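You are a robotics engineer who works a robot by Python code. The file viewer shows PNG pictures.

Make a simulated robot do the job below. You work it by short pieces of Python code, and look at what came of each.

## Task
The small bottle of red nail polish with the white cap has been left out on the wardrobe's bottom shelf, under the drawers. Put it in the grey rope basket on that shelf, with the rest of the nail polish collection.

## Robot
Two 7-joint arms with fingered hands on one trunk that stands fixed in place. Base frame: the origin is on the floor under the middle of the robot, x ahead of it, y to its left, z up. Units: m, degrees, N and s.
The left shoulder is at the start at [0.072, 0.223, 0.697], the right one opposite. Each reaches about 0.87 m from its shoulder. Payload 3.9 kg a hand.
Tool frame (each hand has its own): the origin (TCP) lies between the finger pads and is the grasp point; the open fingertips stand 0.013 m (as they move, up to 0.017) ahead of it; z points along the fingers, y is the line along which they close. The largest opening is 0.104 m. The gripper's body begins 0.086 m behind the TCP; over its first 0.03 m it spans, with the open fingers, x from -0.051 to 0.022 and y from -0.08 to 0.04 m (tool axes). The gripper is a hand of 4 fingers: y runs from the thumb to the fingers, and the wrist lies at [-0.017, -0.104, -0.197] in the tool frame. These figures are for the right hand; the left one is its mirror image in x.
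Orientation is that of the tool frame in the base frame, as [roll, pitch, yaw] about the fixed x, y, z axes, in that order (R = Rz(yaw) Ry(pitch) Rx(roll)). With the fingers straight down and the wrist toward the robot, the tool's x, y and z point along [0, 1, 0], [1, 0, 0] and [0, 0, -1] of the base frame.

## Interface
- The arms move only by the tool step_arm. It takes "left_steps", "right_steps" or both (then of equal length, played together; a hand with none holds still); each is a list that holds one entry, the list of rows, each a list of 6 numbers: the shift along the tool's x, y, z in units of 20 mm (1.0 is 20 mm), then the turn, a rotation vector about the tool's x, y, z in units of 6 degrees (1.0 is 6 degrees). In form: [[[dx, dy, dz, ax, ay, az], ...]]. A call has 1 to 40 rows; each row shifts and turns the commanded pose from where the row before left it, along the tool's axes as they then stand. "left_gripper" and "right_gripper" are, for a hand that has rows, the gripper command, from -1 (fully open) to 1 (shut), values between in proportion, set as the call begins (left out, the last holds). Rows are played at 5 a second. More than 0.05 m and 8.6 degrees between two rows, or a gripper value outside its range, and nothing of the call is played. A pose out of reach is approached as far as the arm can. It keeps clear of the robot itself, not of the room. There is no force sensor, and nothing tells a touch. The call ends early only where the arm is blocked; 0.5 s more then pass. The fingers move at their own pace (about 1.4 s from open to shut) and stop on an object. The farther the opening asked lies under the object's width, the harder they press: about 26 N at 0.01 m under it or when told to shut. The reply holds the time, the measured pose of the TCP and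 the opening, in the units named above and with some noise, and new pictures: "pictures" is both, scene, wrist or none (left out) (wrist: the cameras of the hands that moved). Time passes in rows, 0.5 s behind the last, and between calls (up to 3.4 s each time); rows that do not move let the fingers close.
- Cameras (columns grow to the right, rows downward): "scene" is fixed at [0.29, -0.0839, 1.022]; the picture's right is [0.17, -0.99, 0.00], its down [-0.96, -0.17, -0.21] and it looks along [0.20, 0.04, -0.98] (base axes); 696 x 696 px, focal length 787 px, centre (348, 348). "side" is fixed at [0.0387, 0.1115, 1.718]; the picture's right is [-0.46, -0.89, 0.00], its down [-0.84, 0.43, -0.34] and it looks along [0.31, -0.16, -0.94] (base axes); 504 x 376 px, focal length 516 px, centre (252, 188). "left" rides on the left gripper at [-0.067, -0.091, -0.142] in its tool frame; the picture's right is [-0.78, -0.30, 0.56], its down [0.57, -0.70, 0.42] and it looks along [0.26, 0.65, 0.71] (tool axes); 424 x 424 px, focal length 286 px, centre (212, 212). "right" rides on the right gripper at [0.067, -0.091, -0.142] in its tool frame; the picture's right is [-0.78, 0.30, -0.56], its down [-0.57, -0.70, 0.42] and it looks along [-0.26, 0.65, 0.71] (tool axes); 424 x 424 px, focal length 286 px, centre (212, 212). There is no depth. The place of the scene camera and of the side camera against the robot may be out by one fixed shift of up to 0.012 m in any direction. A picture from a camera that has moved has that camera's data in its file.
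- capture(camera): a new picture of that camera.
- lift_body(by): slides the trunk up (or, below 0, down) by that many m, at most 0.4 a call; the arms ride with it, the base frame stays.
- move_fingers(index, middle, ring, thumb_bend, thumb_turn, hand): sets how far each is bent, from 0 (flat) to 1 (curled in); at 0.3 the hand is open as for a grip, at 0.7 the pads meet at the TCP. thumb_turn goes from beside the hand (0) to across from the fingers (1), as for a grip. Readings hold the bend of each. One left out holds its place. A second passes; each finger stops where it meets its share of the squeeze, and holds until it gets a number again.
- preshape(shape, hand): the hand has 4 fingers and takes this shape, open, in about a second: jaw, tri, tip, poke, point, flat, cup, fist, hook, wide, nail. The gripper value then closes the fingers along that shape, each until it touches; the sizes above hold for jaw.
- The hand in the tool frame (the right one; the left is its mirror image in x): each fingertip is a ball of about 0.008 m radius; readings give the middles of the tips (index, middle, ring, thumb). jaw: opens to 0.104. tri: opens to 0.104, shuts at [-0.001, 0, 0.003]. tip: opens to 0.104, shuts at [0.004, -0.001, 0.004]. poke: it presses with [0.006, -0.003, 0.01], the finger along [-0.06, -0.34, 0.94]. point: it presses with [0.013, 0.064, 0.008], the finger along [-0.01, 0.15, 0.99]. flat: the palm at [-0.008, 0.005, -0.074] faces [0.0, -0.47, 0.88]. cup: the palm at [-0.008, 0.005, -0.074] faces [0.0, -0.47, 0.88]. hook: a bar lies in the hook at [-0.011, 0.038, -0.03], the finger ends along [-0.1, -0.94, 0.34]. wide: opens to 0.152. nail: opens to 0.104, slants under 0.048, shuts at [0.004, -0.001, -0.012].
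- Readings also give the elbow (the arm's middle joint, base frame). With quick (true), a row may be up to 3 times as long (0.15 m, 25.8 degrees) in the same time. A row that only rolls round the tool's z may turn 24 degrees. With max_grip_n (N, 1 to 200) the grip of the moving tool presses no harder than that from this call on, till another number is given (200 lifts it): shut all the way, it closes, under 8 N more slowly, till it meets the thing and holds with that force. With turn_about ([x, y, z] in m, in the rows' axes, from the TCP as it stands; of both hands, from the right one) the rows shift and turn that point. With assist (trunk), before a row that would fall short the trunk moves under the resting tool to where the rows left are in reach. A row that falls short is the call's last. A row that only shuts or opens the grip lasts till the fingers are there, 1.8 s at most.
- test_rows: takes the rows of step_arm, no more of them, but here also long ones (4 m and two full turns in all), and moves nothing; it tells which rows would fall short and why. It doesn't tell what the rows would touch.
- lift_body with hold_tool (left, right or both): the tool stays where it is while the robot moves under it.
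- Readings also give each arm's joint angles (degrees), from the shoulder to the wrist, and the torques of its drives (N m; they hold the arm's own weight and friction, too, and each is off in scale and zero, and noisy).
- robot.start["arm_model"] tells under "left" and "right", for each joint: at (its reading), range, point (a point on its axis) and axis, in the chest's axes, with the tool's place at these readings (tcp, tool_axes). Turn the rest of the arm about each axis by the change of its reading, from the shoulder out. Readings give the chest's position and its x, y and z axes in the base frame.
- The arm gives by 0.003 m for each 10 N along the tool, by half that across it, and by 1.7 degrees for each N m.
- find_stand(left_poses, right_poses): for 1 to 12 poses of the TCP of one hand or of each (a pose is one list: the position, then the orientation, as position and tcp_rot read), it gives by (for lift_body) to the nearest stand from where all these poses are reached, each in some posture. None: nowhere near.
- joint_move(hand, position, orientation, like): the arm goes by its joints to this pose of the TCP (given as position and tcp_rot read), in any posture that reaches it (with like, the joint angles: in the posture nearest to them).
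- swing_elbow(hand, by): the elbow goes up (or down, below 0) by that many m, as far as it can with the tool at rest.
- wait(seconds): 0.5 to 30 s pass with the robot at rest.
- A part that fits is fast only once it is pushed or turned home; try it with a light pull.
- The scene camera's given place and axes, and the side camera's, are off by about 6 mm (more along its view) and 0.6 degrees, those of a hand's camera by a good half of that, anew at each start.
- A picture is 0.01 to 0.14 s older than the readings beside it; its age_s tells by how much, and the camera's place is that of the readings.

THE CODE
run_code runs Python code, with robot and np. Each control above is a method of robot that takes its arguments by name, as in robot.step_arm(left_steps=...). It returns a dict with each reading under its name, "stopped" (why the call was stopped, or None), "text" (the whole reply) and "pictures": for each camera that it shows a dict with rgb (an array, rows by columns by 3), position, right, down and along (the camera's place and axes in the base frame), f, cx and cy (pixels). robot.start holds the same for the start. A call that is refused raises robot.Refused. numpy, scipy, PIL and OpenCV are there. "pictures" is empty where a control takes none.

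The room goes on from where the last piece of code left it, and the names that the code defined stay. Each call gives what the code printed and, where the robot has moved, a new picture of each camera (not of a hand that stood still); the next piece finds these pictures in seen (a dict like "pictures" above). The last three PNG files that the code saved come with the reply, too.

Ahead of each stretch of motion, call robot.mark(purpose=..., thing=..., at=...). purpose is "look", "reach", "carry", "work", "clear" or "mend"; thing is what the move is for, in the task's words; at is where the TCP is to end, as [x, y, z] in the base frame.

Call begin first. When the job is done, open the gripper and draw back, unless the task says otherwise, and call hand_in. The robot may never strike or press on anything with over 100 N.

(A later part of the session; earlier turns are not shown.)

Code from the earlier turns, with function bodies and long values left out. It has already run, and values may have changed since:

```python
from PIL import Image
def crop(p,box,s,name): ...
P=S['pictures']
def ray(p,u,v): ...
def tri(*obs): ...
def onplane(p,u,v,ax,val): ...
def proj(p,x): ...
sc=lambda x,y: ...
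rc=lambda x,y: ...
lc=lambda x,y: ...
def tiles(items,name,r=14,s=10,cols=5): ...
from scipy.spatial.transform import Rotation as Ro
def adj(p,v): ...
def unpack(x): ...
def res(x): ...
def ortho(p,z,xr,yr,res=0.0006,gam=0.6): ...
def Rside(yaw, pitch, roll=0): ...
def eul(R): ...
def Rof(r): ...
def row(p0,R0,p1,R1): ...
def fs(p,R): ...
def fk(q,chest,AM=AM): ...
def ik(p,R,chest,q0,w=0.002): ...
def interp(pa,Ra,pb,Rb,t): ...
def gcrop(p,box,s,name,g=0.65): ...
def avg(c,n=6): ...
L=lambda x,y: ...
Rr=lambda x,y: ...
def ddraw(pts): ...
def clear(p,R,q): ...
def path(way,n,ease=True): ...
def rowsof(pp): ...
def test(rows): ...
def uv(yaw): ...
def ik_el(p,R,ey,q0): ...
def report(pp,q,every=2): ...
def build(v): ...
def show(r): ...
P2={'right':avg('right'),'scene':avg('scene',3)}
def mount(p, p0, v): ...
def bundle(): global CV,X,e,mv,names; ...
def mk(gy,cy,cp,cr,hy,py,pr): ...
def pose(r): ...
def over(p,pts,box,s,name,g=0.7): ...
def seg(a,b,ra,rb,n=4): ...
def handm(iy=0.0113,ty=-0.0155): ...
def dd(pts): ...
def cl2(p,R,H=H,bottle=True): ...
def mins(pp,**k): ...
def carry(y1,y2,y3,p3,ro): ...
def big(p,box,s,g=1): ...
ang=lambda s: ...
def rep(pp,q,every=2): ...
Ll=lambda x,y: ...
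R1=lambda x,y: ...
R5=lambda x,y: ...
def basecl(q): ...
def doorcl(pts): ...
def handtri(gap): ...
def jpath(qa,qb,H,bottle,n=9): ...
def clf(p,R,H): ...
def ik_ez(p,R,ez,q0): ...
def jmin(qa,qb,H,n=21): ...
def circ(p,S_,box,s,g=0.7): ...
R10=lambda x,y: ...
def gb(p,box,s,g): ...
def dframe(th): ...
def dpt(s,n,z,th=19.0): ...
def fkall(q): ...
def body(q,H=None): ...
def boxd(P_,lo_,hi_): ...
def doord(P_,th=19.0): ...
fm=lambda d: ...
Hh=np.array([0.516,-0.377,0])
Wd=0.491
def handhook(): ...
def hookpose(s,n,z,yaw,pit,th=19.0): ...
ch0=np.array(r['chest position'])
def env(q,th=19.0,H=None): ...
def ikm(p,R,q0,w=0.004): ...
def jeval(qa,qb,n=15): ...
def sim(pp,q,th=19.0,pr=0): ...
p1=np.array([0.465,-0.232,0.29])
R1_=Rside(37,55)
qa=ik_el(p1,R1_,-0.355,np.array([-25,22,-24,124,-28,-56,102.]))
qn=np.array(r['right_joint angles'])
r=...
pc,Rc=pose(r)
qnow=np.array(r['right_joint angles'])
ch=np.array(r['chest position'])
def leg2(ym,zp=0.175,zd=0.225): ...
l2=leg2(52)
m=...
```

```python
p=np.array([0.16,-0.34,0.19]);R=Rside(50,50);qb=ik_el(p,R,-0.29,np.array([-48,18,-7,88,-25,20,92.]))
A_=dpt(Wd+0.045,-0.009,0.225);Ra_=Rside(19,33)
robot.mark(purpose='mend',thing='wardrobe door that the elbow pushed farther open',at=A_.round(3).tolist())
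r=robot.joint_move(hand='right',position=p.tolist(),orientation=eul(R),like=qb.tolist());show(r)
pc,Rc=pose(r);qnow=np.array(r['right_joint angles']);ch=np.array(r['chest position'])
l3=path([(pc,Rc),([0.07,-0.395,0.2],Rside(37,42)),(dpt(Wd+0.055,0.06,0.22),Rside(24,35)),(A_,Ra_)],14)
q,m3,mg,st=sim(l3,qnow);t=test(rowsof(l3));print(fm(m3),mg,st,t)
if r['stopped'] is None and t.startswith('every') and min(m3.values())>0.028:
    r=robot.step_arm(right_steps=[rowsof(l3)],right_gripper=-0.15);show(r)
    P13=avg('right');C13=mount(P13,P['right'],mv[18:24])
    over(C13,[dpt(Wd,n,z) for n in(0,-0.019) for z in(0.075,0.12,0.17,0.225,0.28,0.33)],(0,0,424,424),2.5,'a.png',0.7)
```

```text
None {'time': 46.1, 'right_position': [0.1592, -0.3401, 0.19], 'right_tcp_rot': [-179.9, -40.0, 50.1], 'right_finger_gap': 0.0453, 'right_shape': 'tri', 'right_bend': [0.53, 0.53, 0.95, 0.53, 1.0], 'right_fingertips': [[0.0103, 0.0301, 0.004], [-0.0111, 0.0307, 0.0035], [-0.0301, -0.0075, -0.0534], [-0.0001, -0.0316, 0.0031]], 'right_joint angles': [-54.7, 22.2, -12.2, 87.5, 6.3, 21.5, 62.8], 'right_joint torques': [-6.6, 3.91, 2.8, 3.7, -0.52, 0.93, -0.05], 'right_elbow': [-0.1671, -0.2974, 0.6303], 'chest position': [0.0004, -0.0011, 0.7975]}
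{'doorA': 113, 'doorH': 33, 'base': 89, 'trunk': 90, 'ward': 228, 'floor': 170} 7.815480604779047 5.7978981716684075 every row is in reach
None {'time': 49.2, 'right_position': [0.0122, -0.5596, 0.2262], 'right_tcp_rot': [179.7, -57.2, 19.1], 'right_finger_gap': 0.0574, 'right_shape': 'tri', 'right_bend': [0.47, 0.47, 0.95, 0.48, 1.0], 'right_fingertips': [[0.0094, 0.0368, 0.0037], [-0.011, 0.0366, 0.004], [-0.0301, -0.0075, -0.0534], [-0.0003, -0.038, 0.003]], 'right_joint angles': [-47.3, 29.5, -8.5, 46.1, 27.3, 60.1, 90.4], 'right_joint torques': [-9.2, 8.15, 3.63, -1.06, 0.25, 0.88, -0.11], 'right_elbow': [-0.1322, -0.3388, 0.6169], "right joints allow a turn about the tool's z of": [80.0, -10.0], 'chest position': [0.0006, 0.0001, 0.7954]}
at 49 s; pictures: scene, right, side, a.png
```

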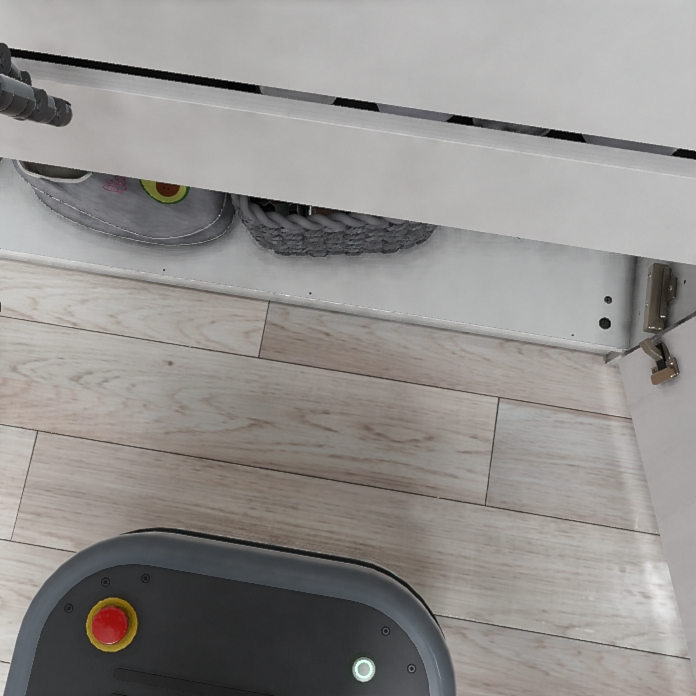

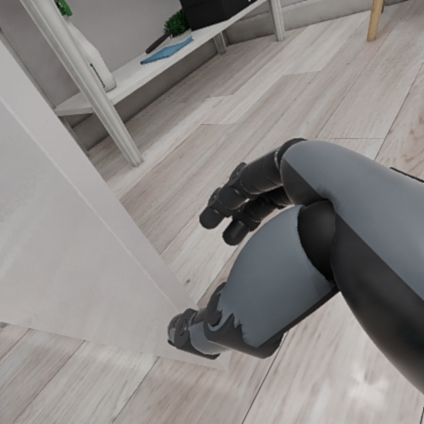

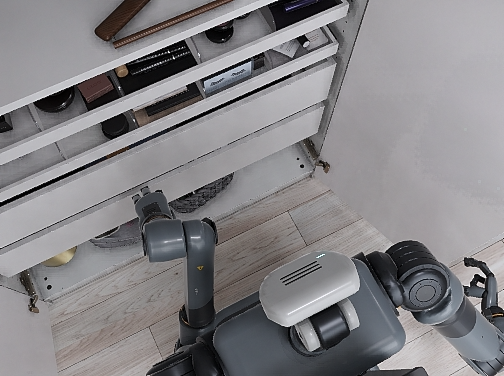

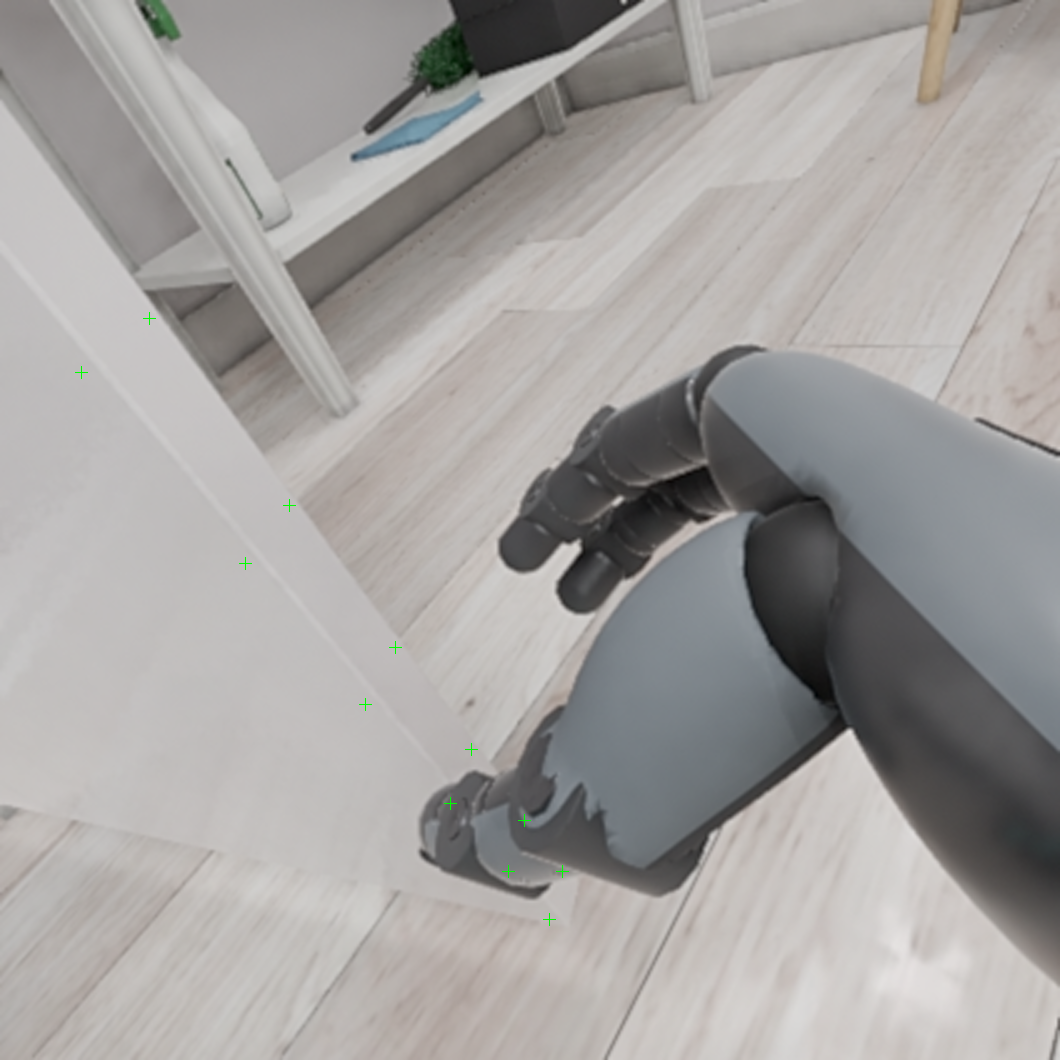

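```python
pc,Rc=pose(r);qnow=np.array(r['right_joint angles']);ch=np.array(r['chest position'])
Gd=dpt(Wd-0.015,-0.0105,0.225)
ins=path([(pc,Rc),(Gd,Ra_)],4)
def arc(p,R,deg,n):
    o=[]
    for t in np.linspace(0,1,n+1):
        Q=Ro.from_euler('z',deg*(3*t*t-2*t**3),degrees=True).as_matrix();o.append((Hh+Q@(p-Hh),Q@R))
    return o
pull=arc(Gd,Ra_,-6.7,10)
q,m,_,_=sim(ins,qnow);q2,m2,mg,_=sim(pull[-1:],q,th=12.3);t=test(rowsof(ins)+rowsof(pull));print(fm(m),fm(m2),q2.round(0),t);assert t.startswith('every')
robot.mark(purpose='mend',thing='wardrobe door that the elbow pushed farther open',at=pull[-1][0].round(3).tolist())
r=robot.step_arm(right_steps=[rowsof(ins)]);show(r)
if r['stopped'] is None:
    r=robot.step_arm(right_steps=[[[0,0,0,0,0,0]]],right_gripper=1,max_grip_n=10);show(r)
    if r['stopped'] is None and 0.011<r['right_finger_gap']<0.025:
        r=robot.step_arm(right_steps=[rowsof(pull)]);show(r)
Pc4=avg('scene',4)
Image.fromarray(np.hstack([big(P2['scene'],(576,300,696,696),3),big(Pc4,(576,300,696,696),3)])).save('a.png')
```

```text
Traceback (most recent call last):
  File "code58", line 11, in <module>
    q,m,_,_=sim(ins,qnow);q2,m2,mg,_=sim(pull[-1:],q,th=12.3);t=test(rowsof(ins)+rowsof(pull));print(fm(m),fm(m2),q2.round(0),t);assert t.startswith('every')
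                                     ~~~^^^^^^^^^^^^^^^^^^^^^
  File "code52", line 7, in sim
    qs=np.array(qs);return q,{k:min(e_[k] for e_ in es) for k in es[0]},np.minimum(qs-lo,hi-qs).min(),np.abs(np.diff(qs,axis=0)).max()
                                                                                                      ~~~~~~~~~~~~~~~~~~~~~~~~~~~~~~^^
ValueError: zero-size array to reduction operation maximum which has no identity
at 49 s; pictures: none, as the robot has not moved
```

```python
q,m,_,_=sim(ins,qnow);q2,m2,mg,_=sim(pull[-2:],q,th=12.3);t=test(rowsof(ins)+rowsof(pull));print(fm(m),fm(m2),q2.round(0),t);assert t.startswith('every')
robot.mark(purpose='mend',thing='wardrobe door that the elbow pushed farther open',at=pull[-1][0].round(3).tolist())
r=robot.step_arm(right_steps=[rowsof(ins)]);show(r)
if r['stopped'] is None:
    r=robot.step_arm(right_steps=[[[0,0,0,0,0,0]]],right_gripper=1,max_grip_n=10);show(r)
    if r['stopped'] is None and 0.011<r['right_finger_gap']<0.025:
        r=robot.step_arm(right_steps=[rowsof(pull)]);show(r)
Pc4=avg('scene',4)
Image.fromarray(np.hstack([big(P2['scene'],(576,300,696,696),3),big(Pc4,(576,300,696,696),3)])).save('a.png')
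```

```text
{'doorA': 129, 'doorH': 13, 'base': 198, 'trunk': 139, 'ward': 349, 'floor': 198} {'doorA': 128, 'doorH': 13, 'base': 129, 'trunk': 78, 'ward': 362, 'floor': 198} [-57.  17.  -1.  73.  27.  43.  78.] every row is in reach
None {'time': 50.4, 'right_position': [0.0696, -0.5427, 0.2231], 'right_tcp_rot': [-179.6, -56.7, 18.5], 'right_finger_gap': 0.0574, 'right_shape': 'tri', 'right_bend': [0.47, 0.47, 0.95, 0.48, 1.0], 'right_fingertips': [[0.0094, 0.0368, 0.0037], [-0.011, 0.0366, 0.004], [-0.0301, -0.0075, -0.0534], [-0.0003, -0.038, 0.003]], 'right_joint angles': [-50.4, 27.7, -4.3, 61.3, 26.2, 47.7, 85.6], 'right_joint torques': [-8.47, 7.5, 4.17, 0.35, -0.08, 0.96, -0.08], 'right_elbow': [-0.1464, -0.3297, 0.6217], "right joints allow a turn about the tool's z of": [90.0, -20.0], 'chest position': [0.0006, 0.0002, 0.7954]}
None {'time': 52.9, 'right_position': [0.0699, -0.5424, 0.2228], 'right_tcp_rot': [-179.4, -56.8, 18.3], 'right_finger_gap': 0.0128, 'right_shape': 'tri', 'right_bend': [0.66, 0.66, 0.98, 0.64, 1.0], 'right_fingertips': [[0.0078, 0.0135, 0.004], [-0.0106, 0.0131, 0.004], [-0.0302, -0.0073, -0.0585], [0.0001, -0.0164, 0.0023]], 'right_joint angles': [-50.3, 27.7, -4.4, 61.2, 26.2, 47.8, 85.6], 'right_joint torques': [-7.87, 7.33, 4.67, 0.04, 0.11, 1.0, -0.04], 'right_elbow': [-0.1464, -0.3297, 0.6217], "right joints allow a turn about the tool's z of": [90.0, -20.0], 'chest position': [0.0006, 0.0001, 0.7953]}
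None {'time': 55.2, 'right_position': [0.0537, -0.4894, 0.2232], 'right_tcp_rot': [180.0, -56.9, 12.3], 'right_finger_gap': 0.0128, 'right_shape': 'tri', 'right_bend': [0.66, 0.66, 1.0, 0.64, 1.0], 'right_fingertips': [[0.0078, 0.0135, 0.004], [-0.0106, 0.0131, 0.004], [-0.0299, -0.0048, -0.0634], [0.0006, -0.0157, 0.0026]], 'right_joint angles': [-57.0, 17.0, -0.7, 72.4, 26.7, 42.9, 77.5], 'right_joint torques': [-10.68, 5.12, 3.72, 0.66, -0.07, 0.84, -0.06], 'right_elbow': [-0.173, -0.2741, 0.6313], "right joints allow a turn about the tool's z of": [40.0, -40.0], 'chest position': [0.0007, 0.0002, 0.7954]}
at 55 s; pictures: scene, right, side, a.png
```

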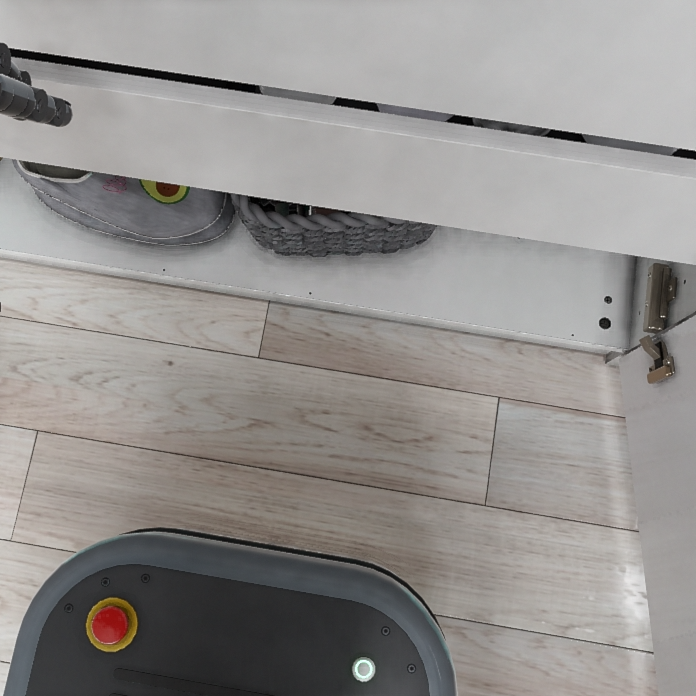

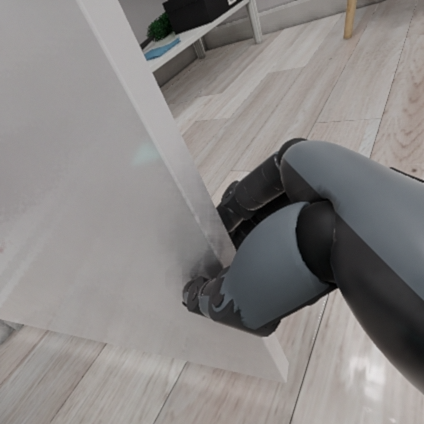

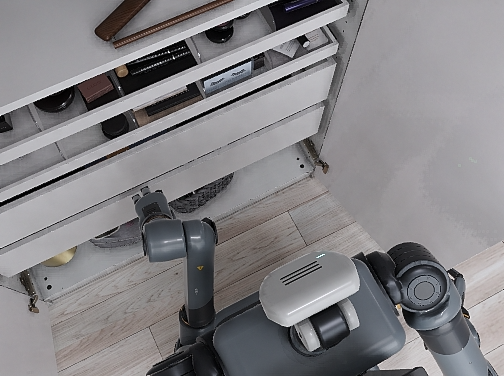

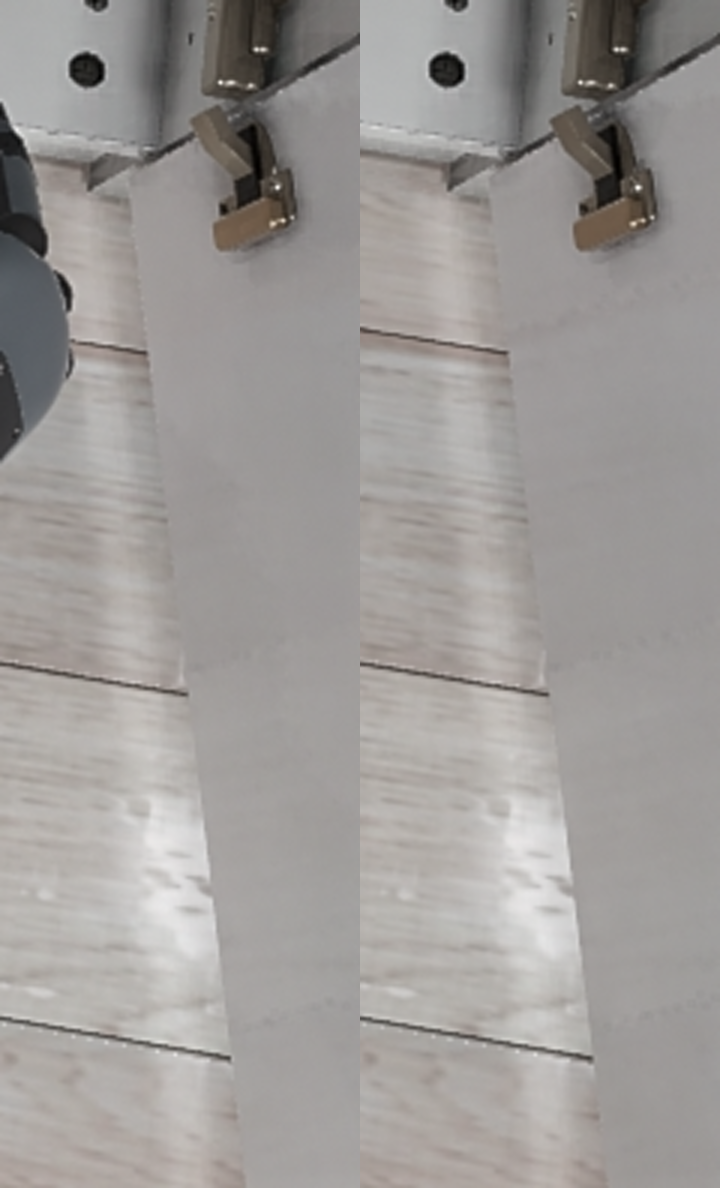

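```python
pc,Rc=pose(r);qnow=np.array(r['right_joint angles']);ch=np.array(r['chest position']);Hd=handtri(0.1)
Z=pc-0.085*uv(12.3)+[0,0,0.01]
bk=path([(pc,Rc),(Z,Rside(12.3,38))],6)
q,m,mg,_=sim(bk,qnow,th=12.2);t=test(rowsof(bk));print(q.round(0),fm(m),mg,t);assert t.startswith('every')
robot.mark(purpose='clear',thing='wardrobe door',at=Z.round(3).tolist())
r=robot.step_arm(right_steps=[[[0]*6,[0]*6]+rowsof(bk)],right_gripper=-1);show(r)
Pc5=avg('scene',4);PL3=avg('left')
d=np.abs(np.array(Pc5['rgb'])-np.array(P2['scene']['rgb'])).mean(2)
Image.fromarray(np.hstack([np.array(Pc5['rgb']).astype(np.uint8),np.repeat(np.clip(d*4,0,255)[...,None],3,2).astype(np.uint8)])).save('a.png')
```

```text
[-61.  21.  -2.  66.  27.  49.  81.] {'doorA': 128, 'doorH': 13, 'base': 130, 'trunk': 79, 'ward': 359, 'floor': 197} 4.775914712623489 every row is in reach
None {'time': 59.0, 'right_position': [-0.0302, -0.5056, 0.2354], 'right_tcp_rot': [-179.5, -52.2, 12.0], 'right_finger_gap': 0.1025, 'right_shape': 'tri', 'right_bend': [0.31, 0.3, 0.95, 0.3, 0.98], 'right_fingertips': [[0.0115, 0.0568, 0.0036], [-0.0113, 0.0599, 0.0035], [-0.0306, -0.007, -0.0539], [0.0001, -0.0596, 0.0016]], 'right_joint angles': [-61.4, 20.7, -2.1, 66.0, 26.6, 48.8, 81.0], 'right_joint torques': [-10.7, 6.36, 3.56, -0.07, 0.01, 0.96, -0.03], 'right_elbow': [-0.1858, -0.2855, 0.6533], "right joints allow a turn about the tool's z of": [20.0, -30.0], 'chest position': [0.0006, 0.0002, 0.7954]}
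at 59 s; pictures: scene, right, side, a.png
```

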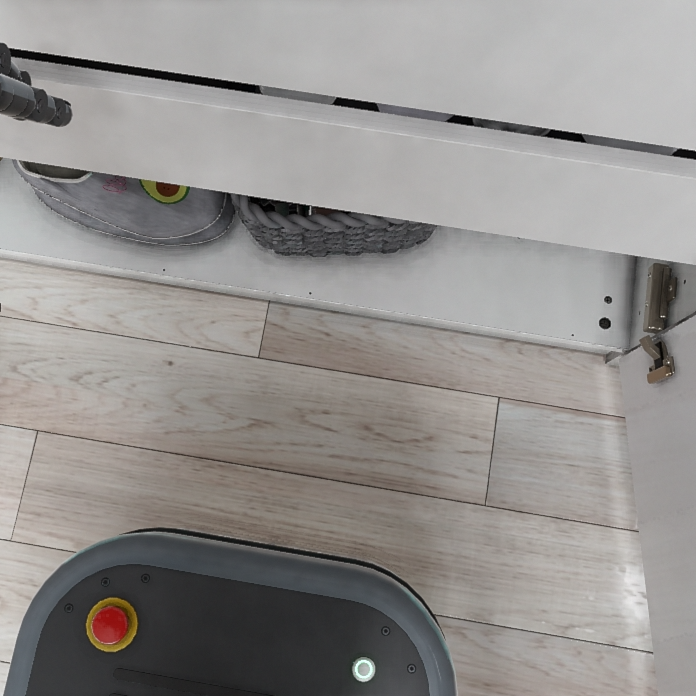

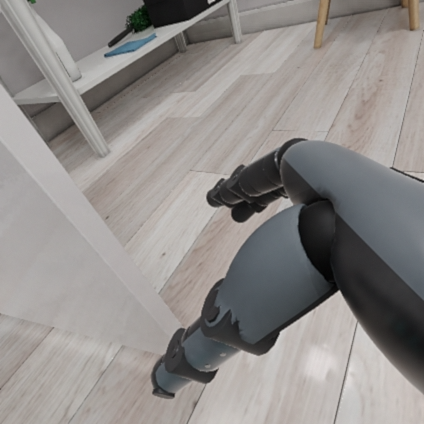

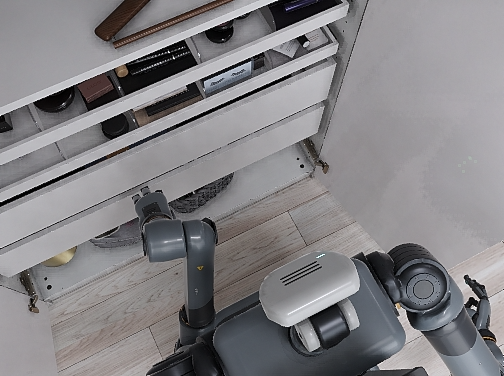

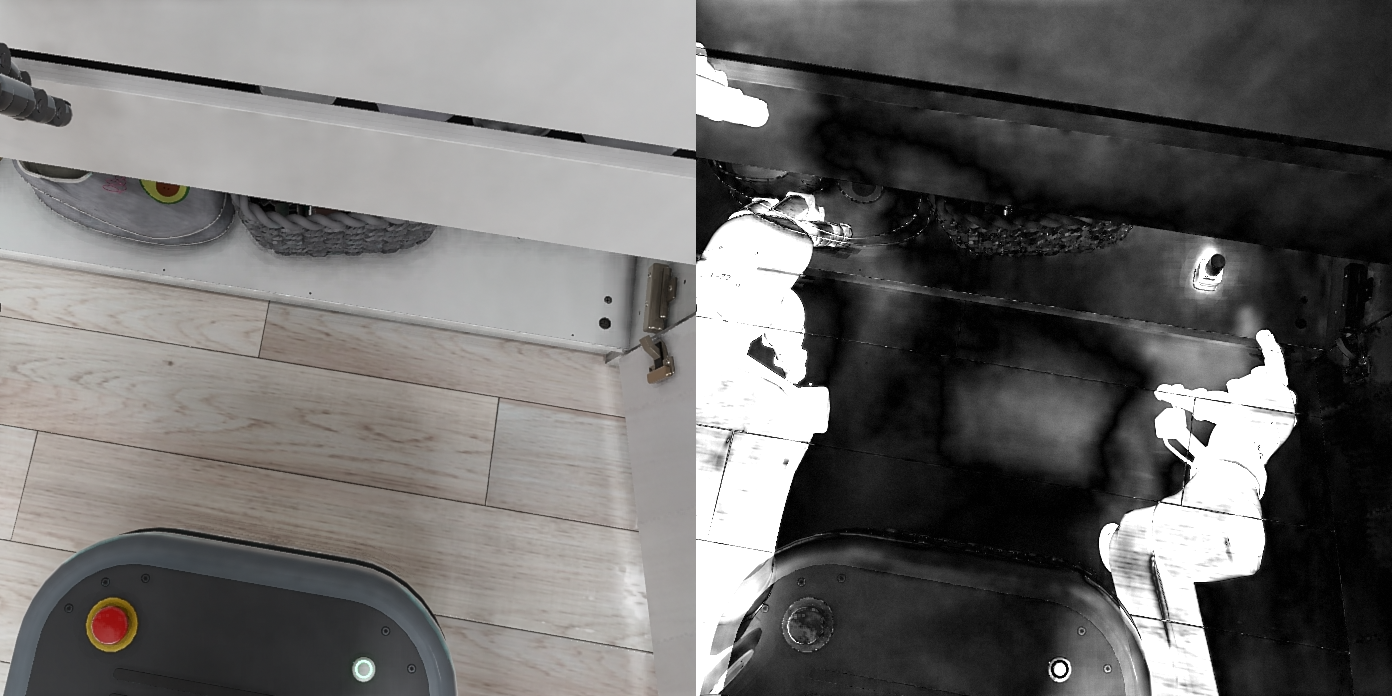

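Request:
hand_in()

```text
Handed in.
```

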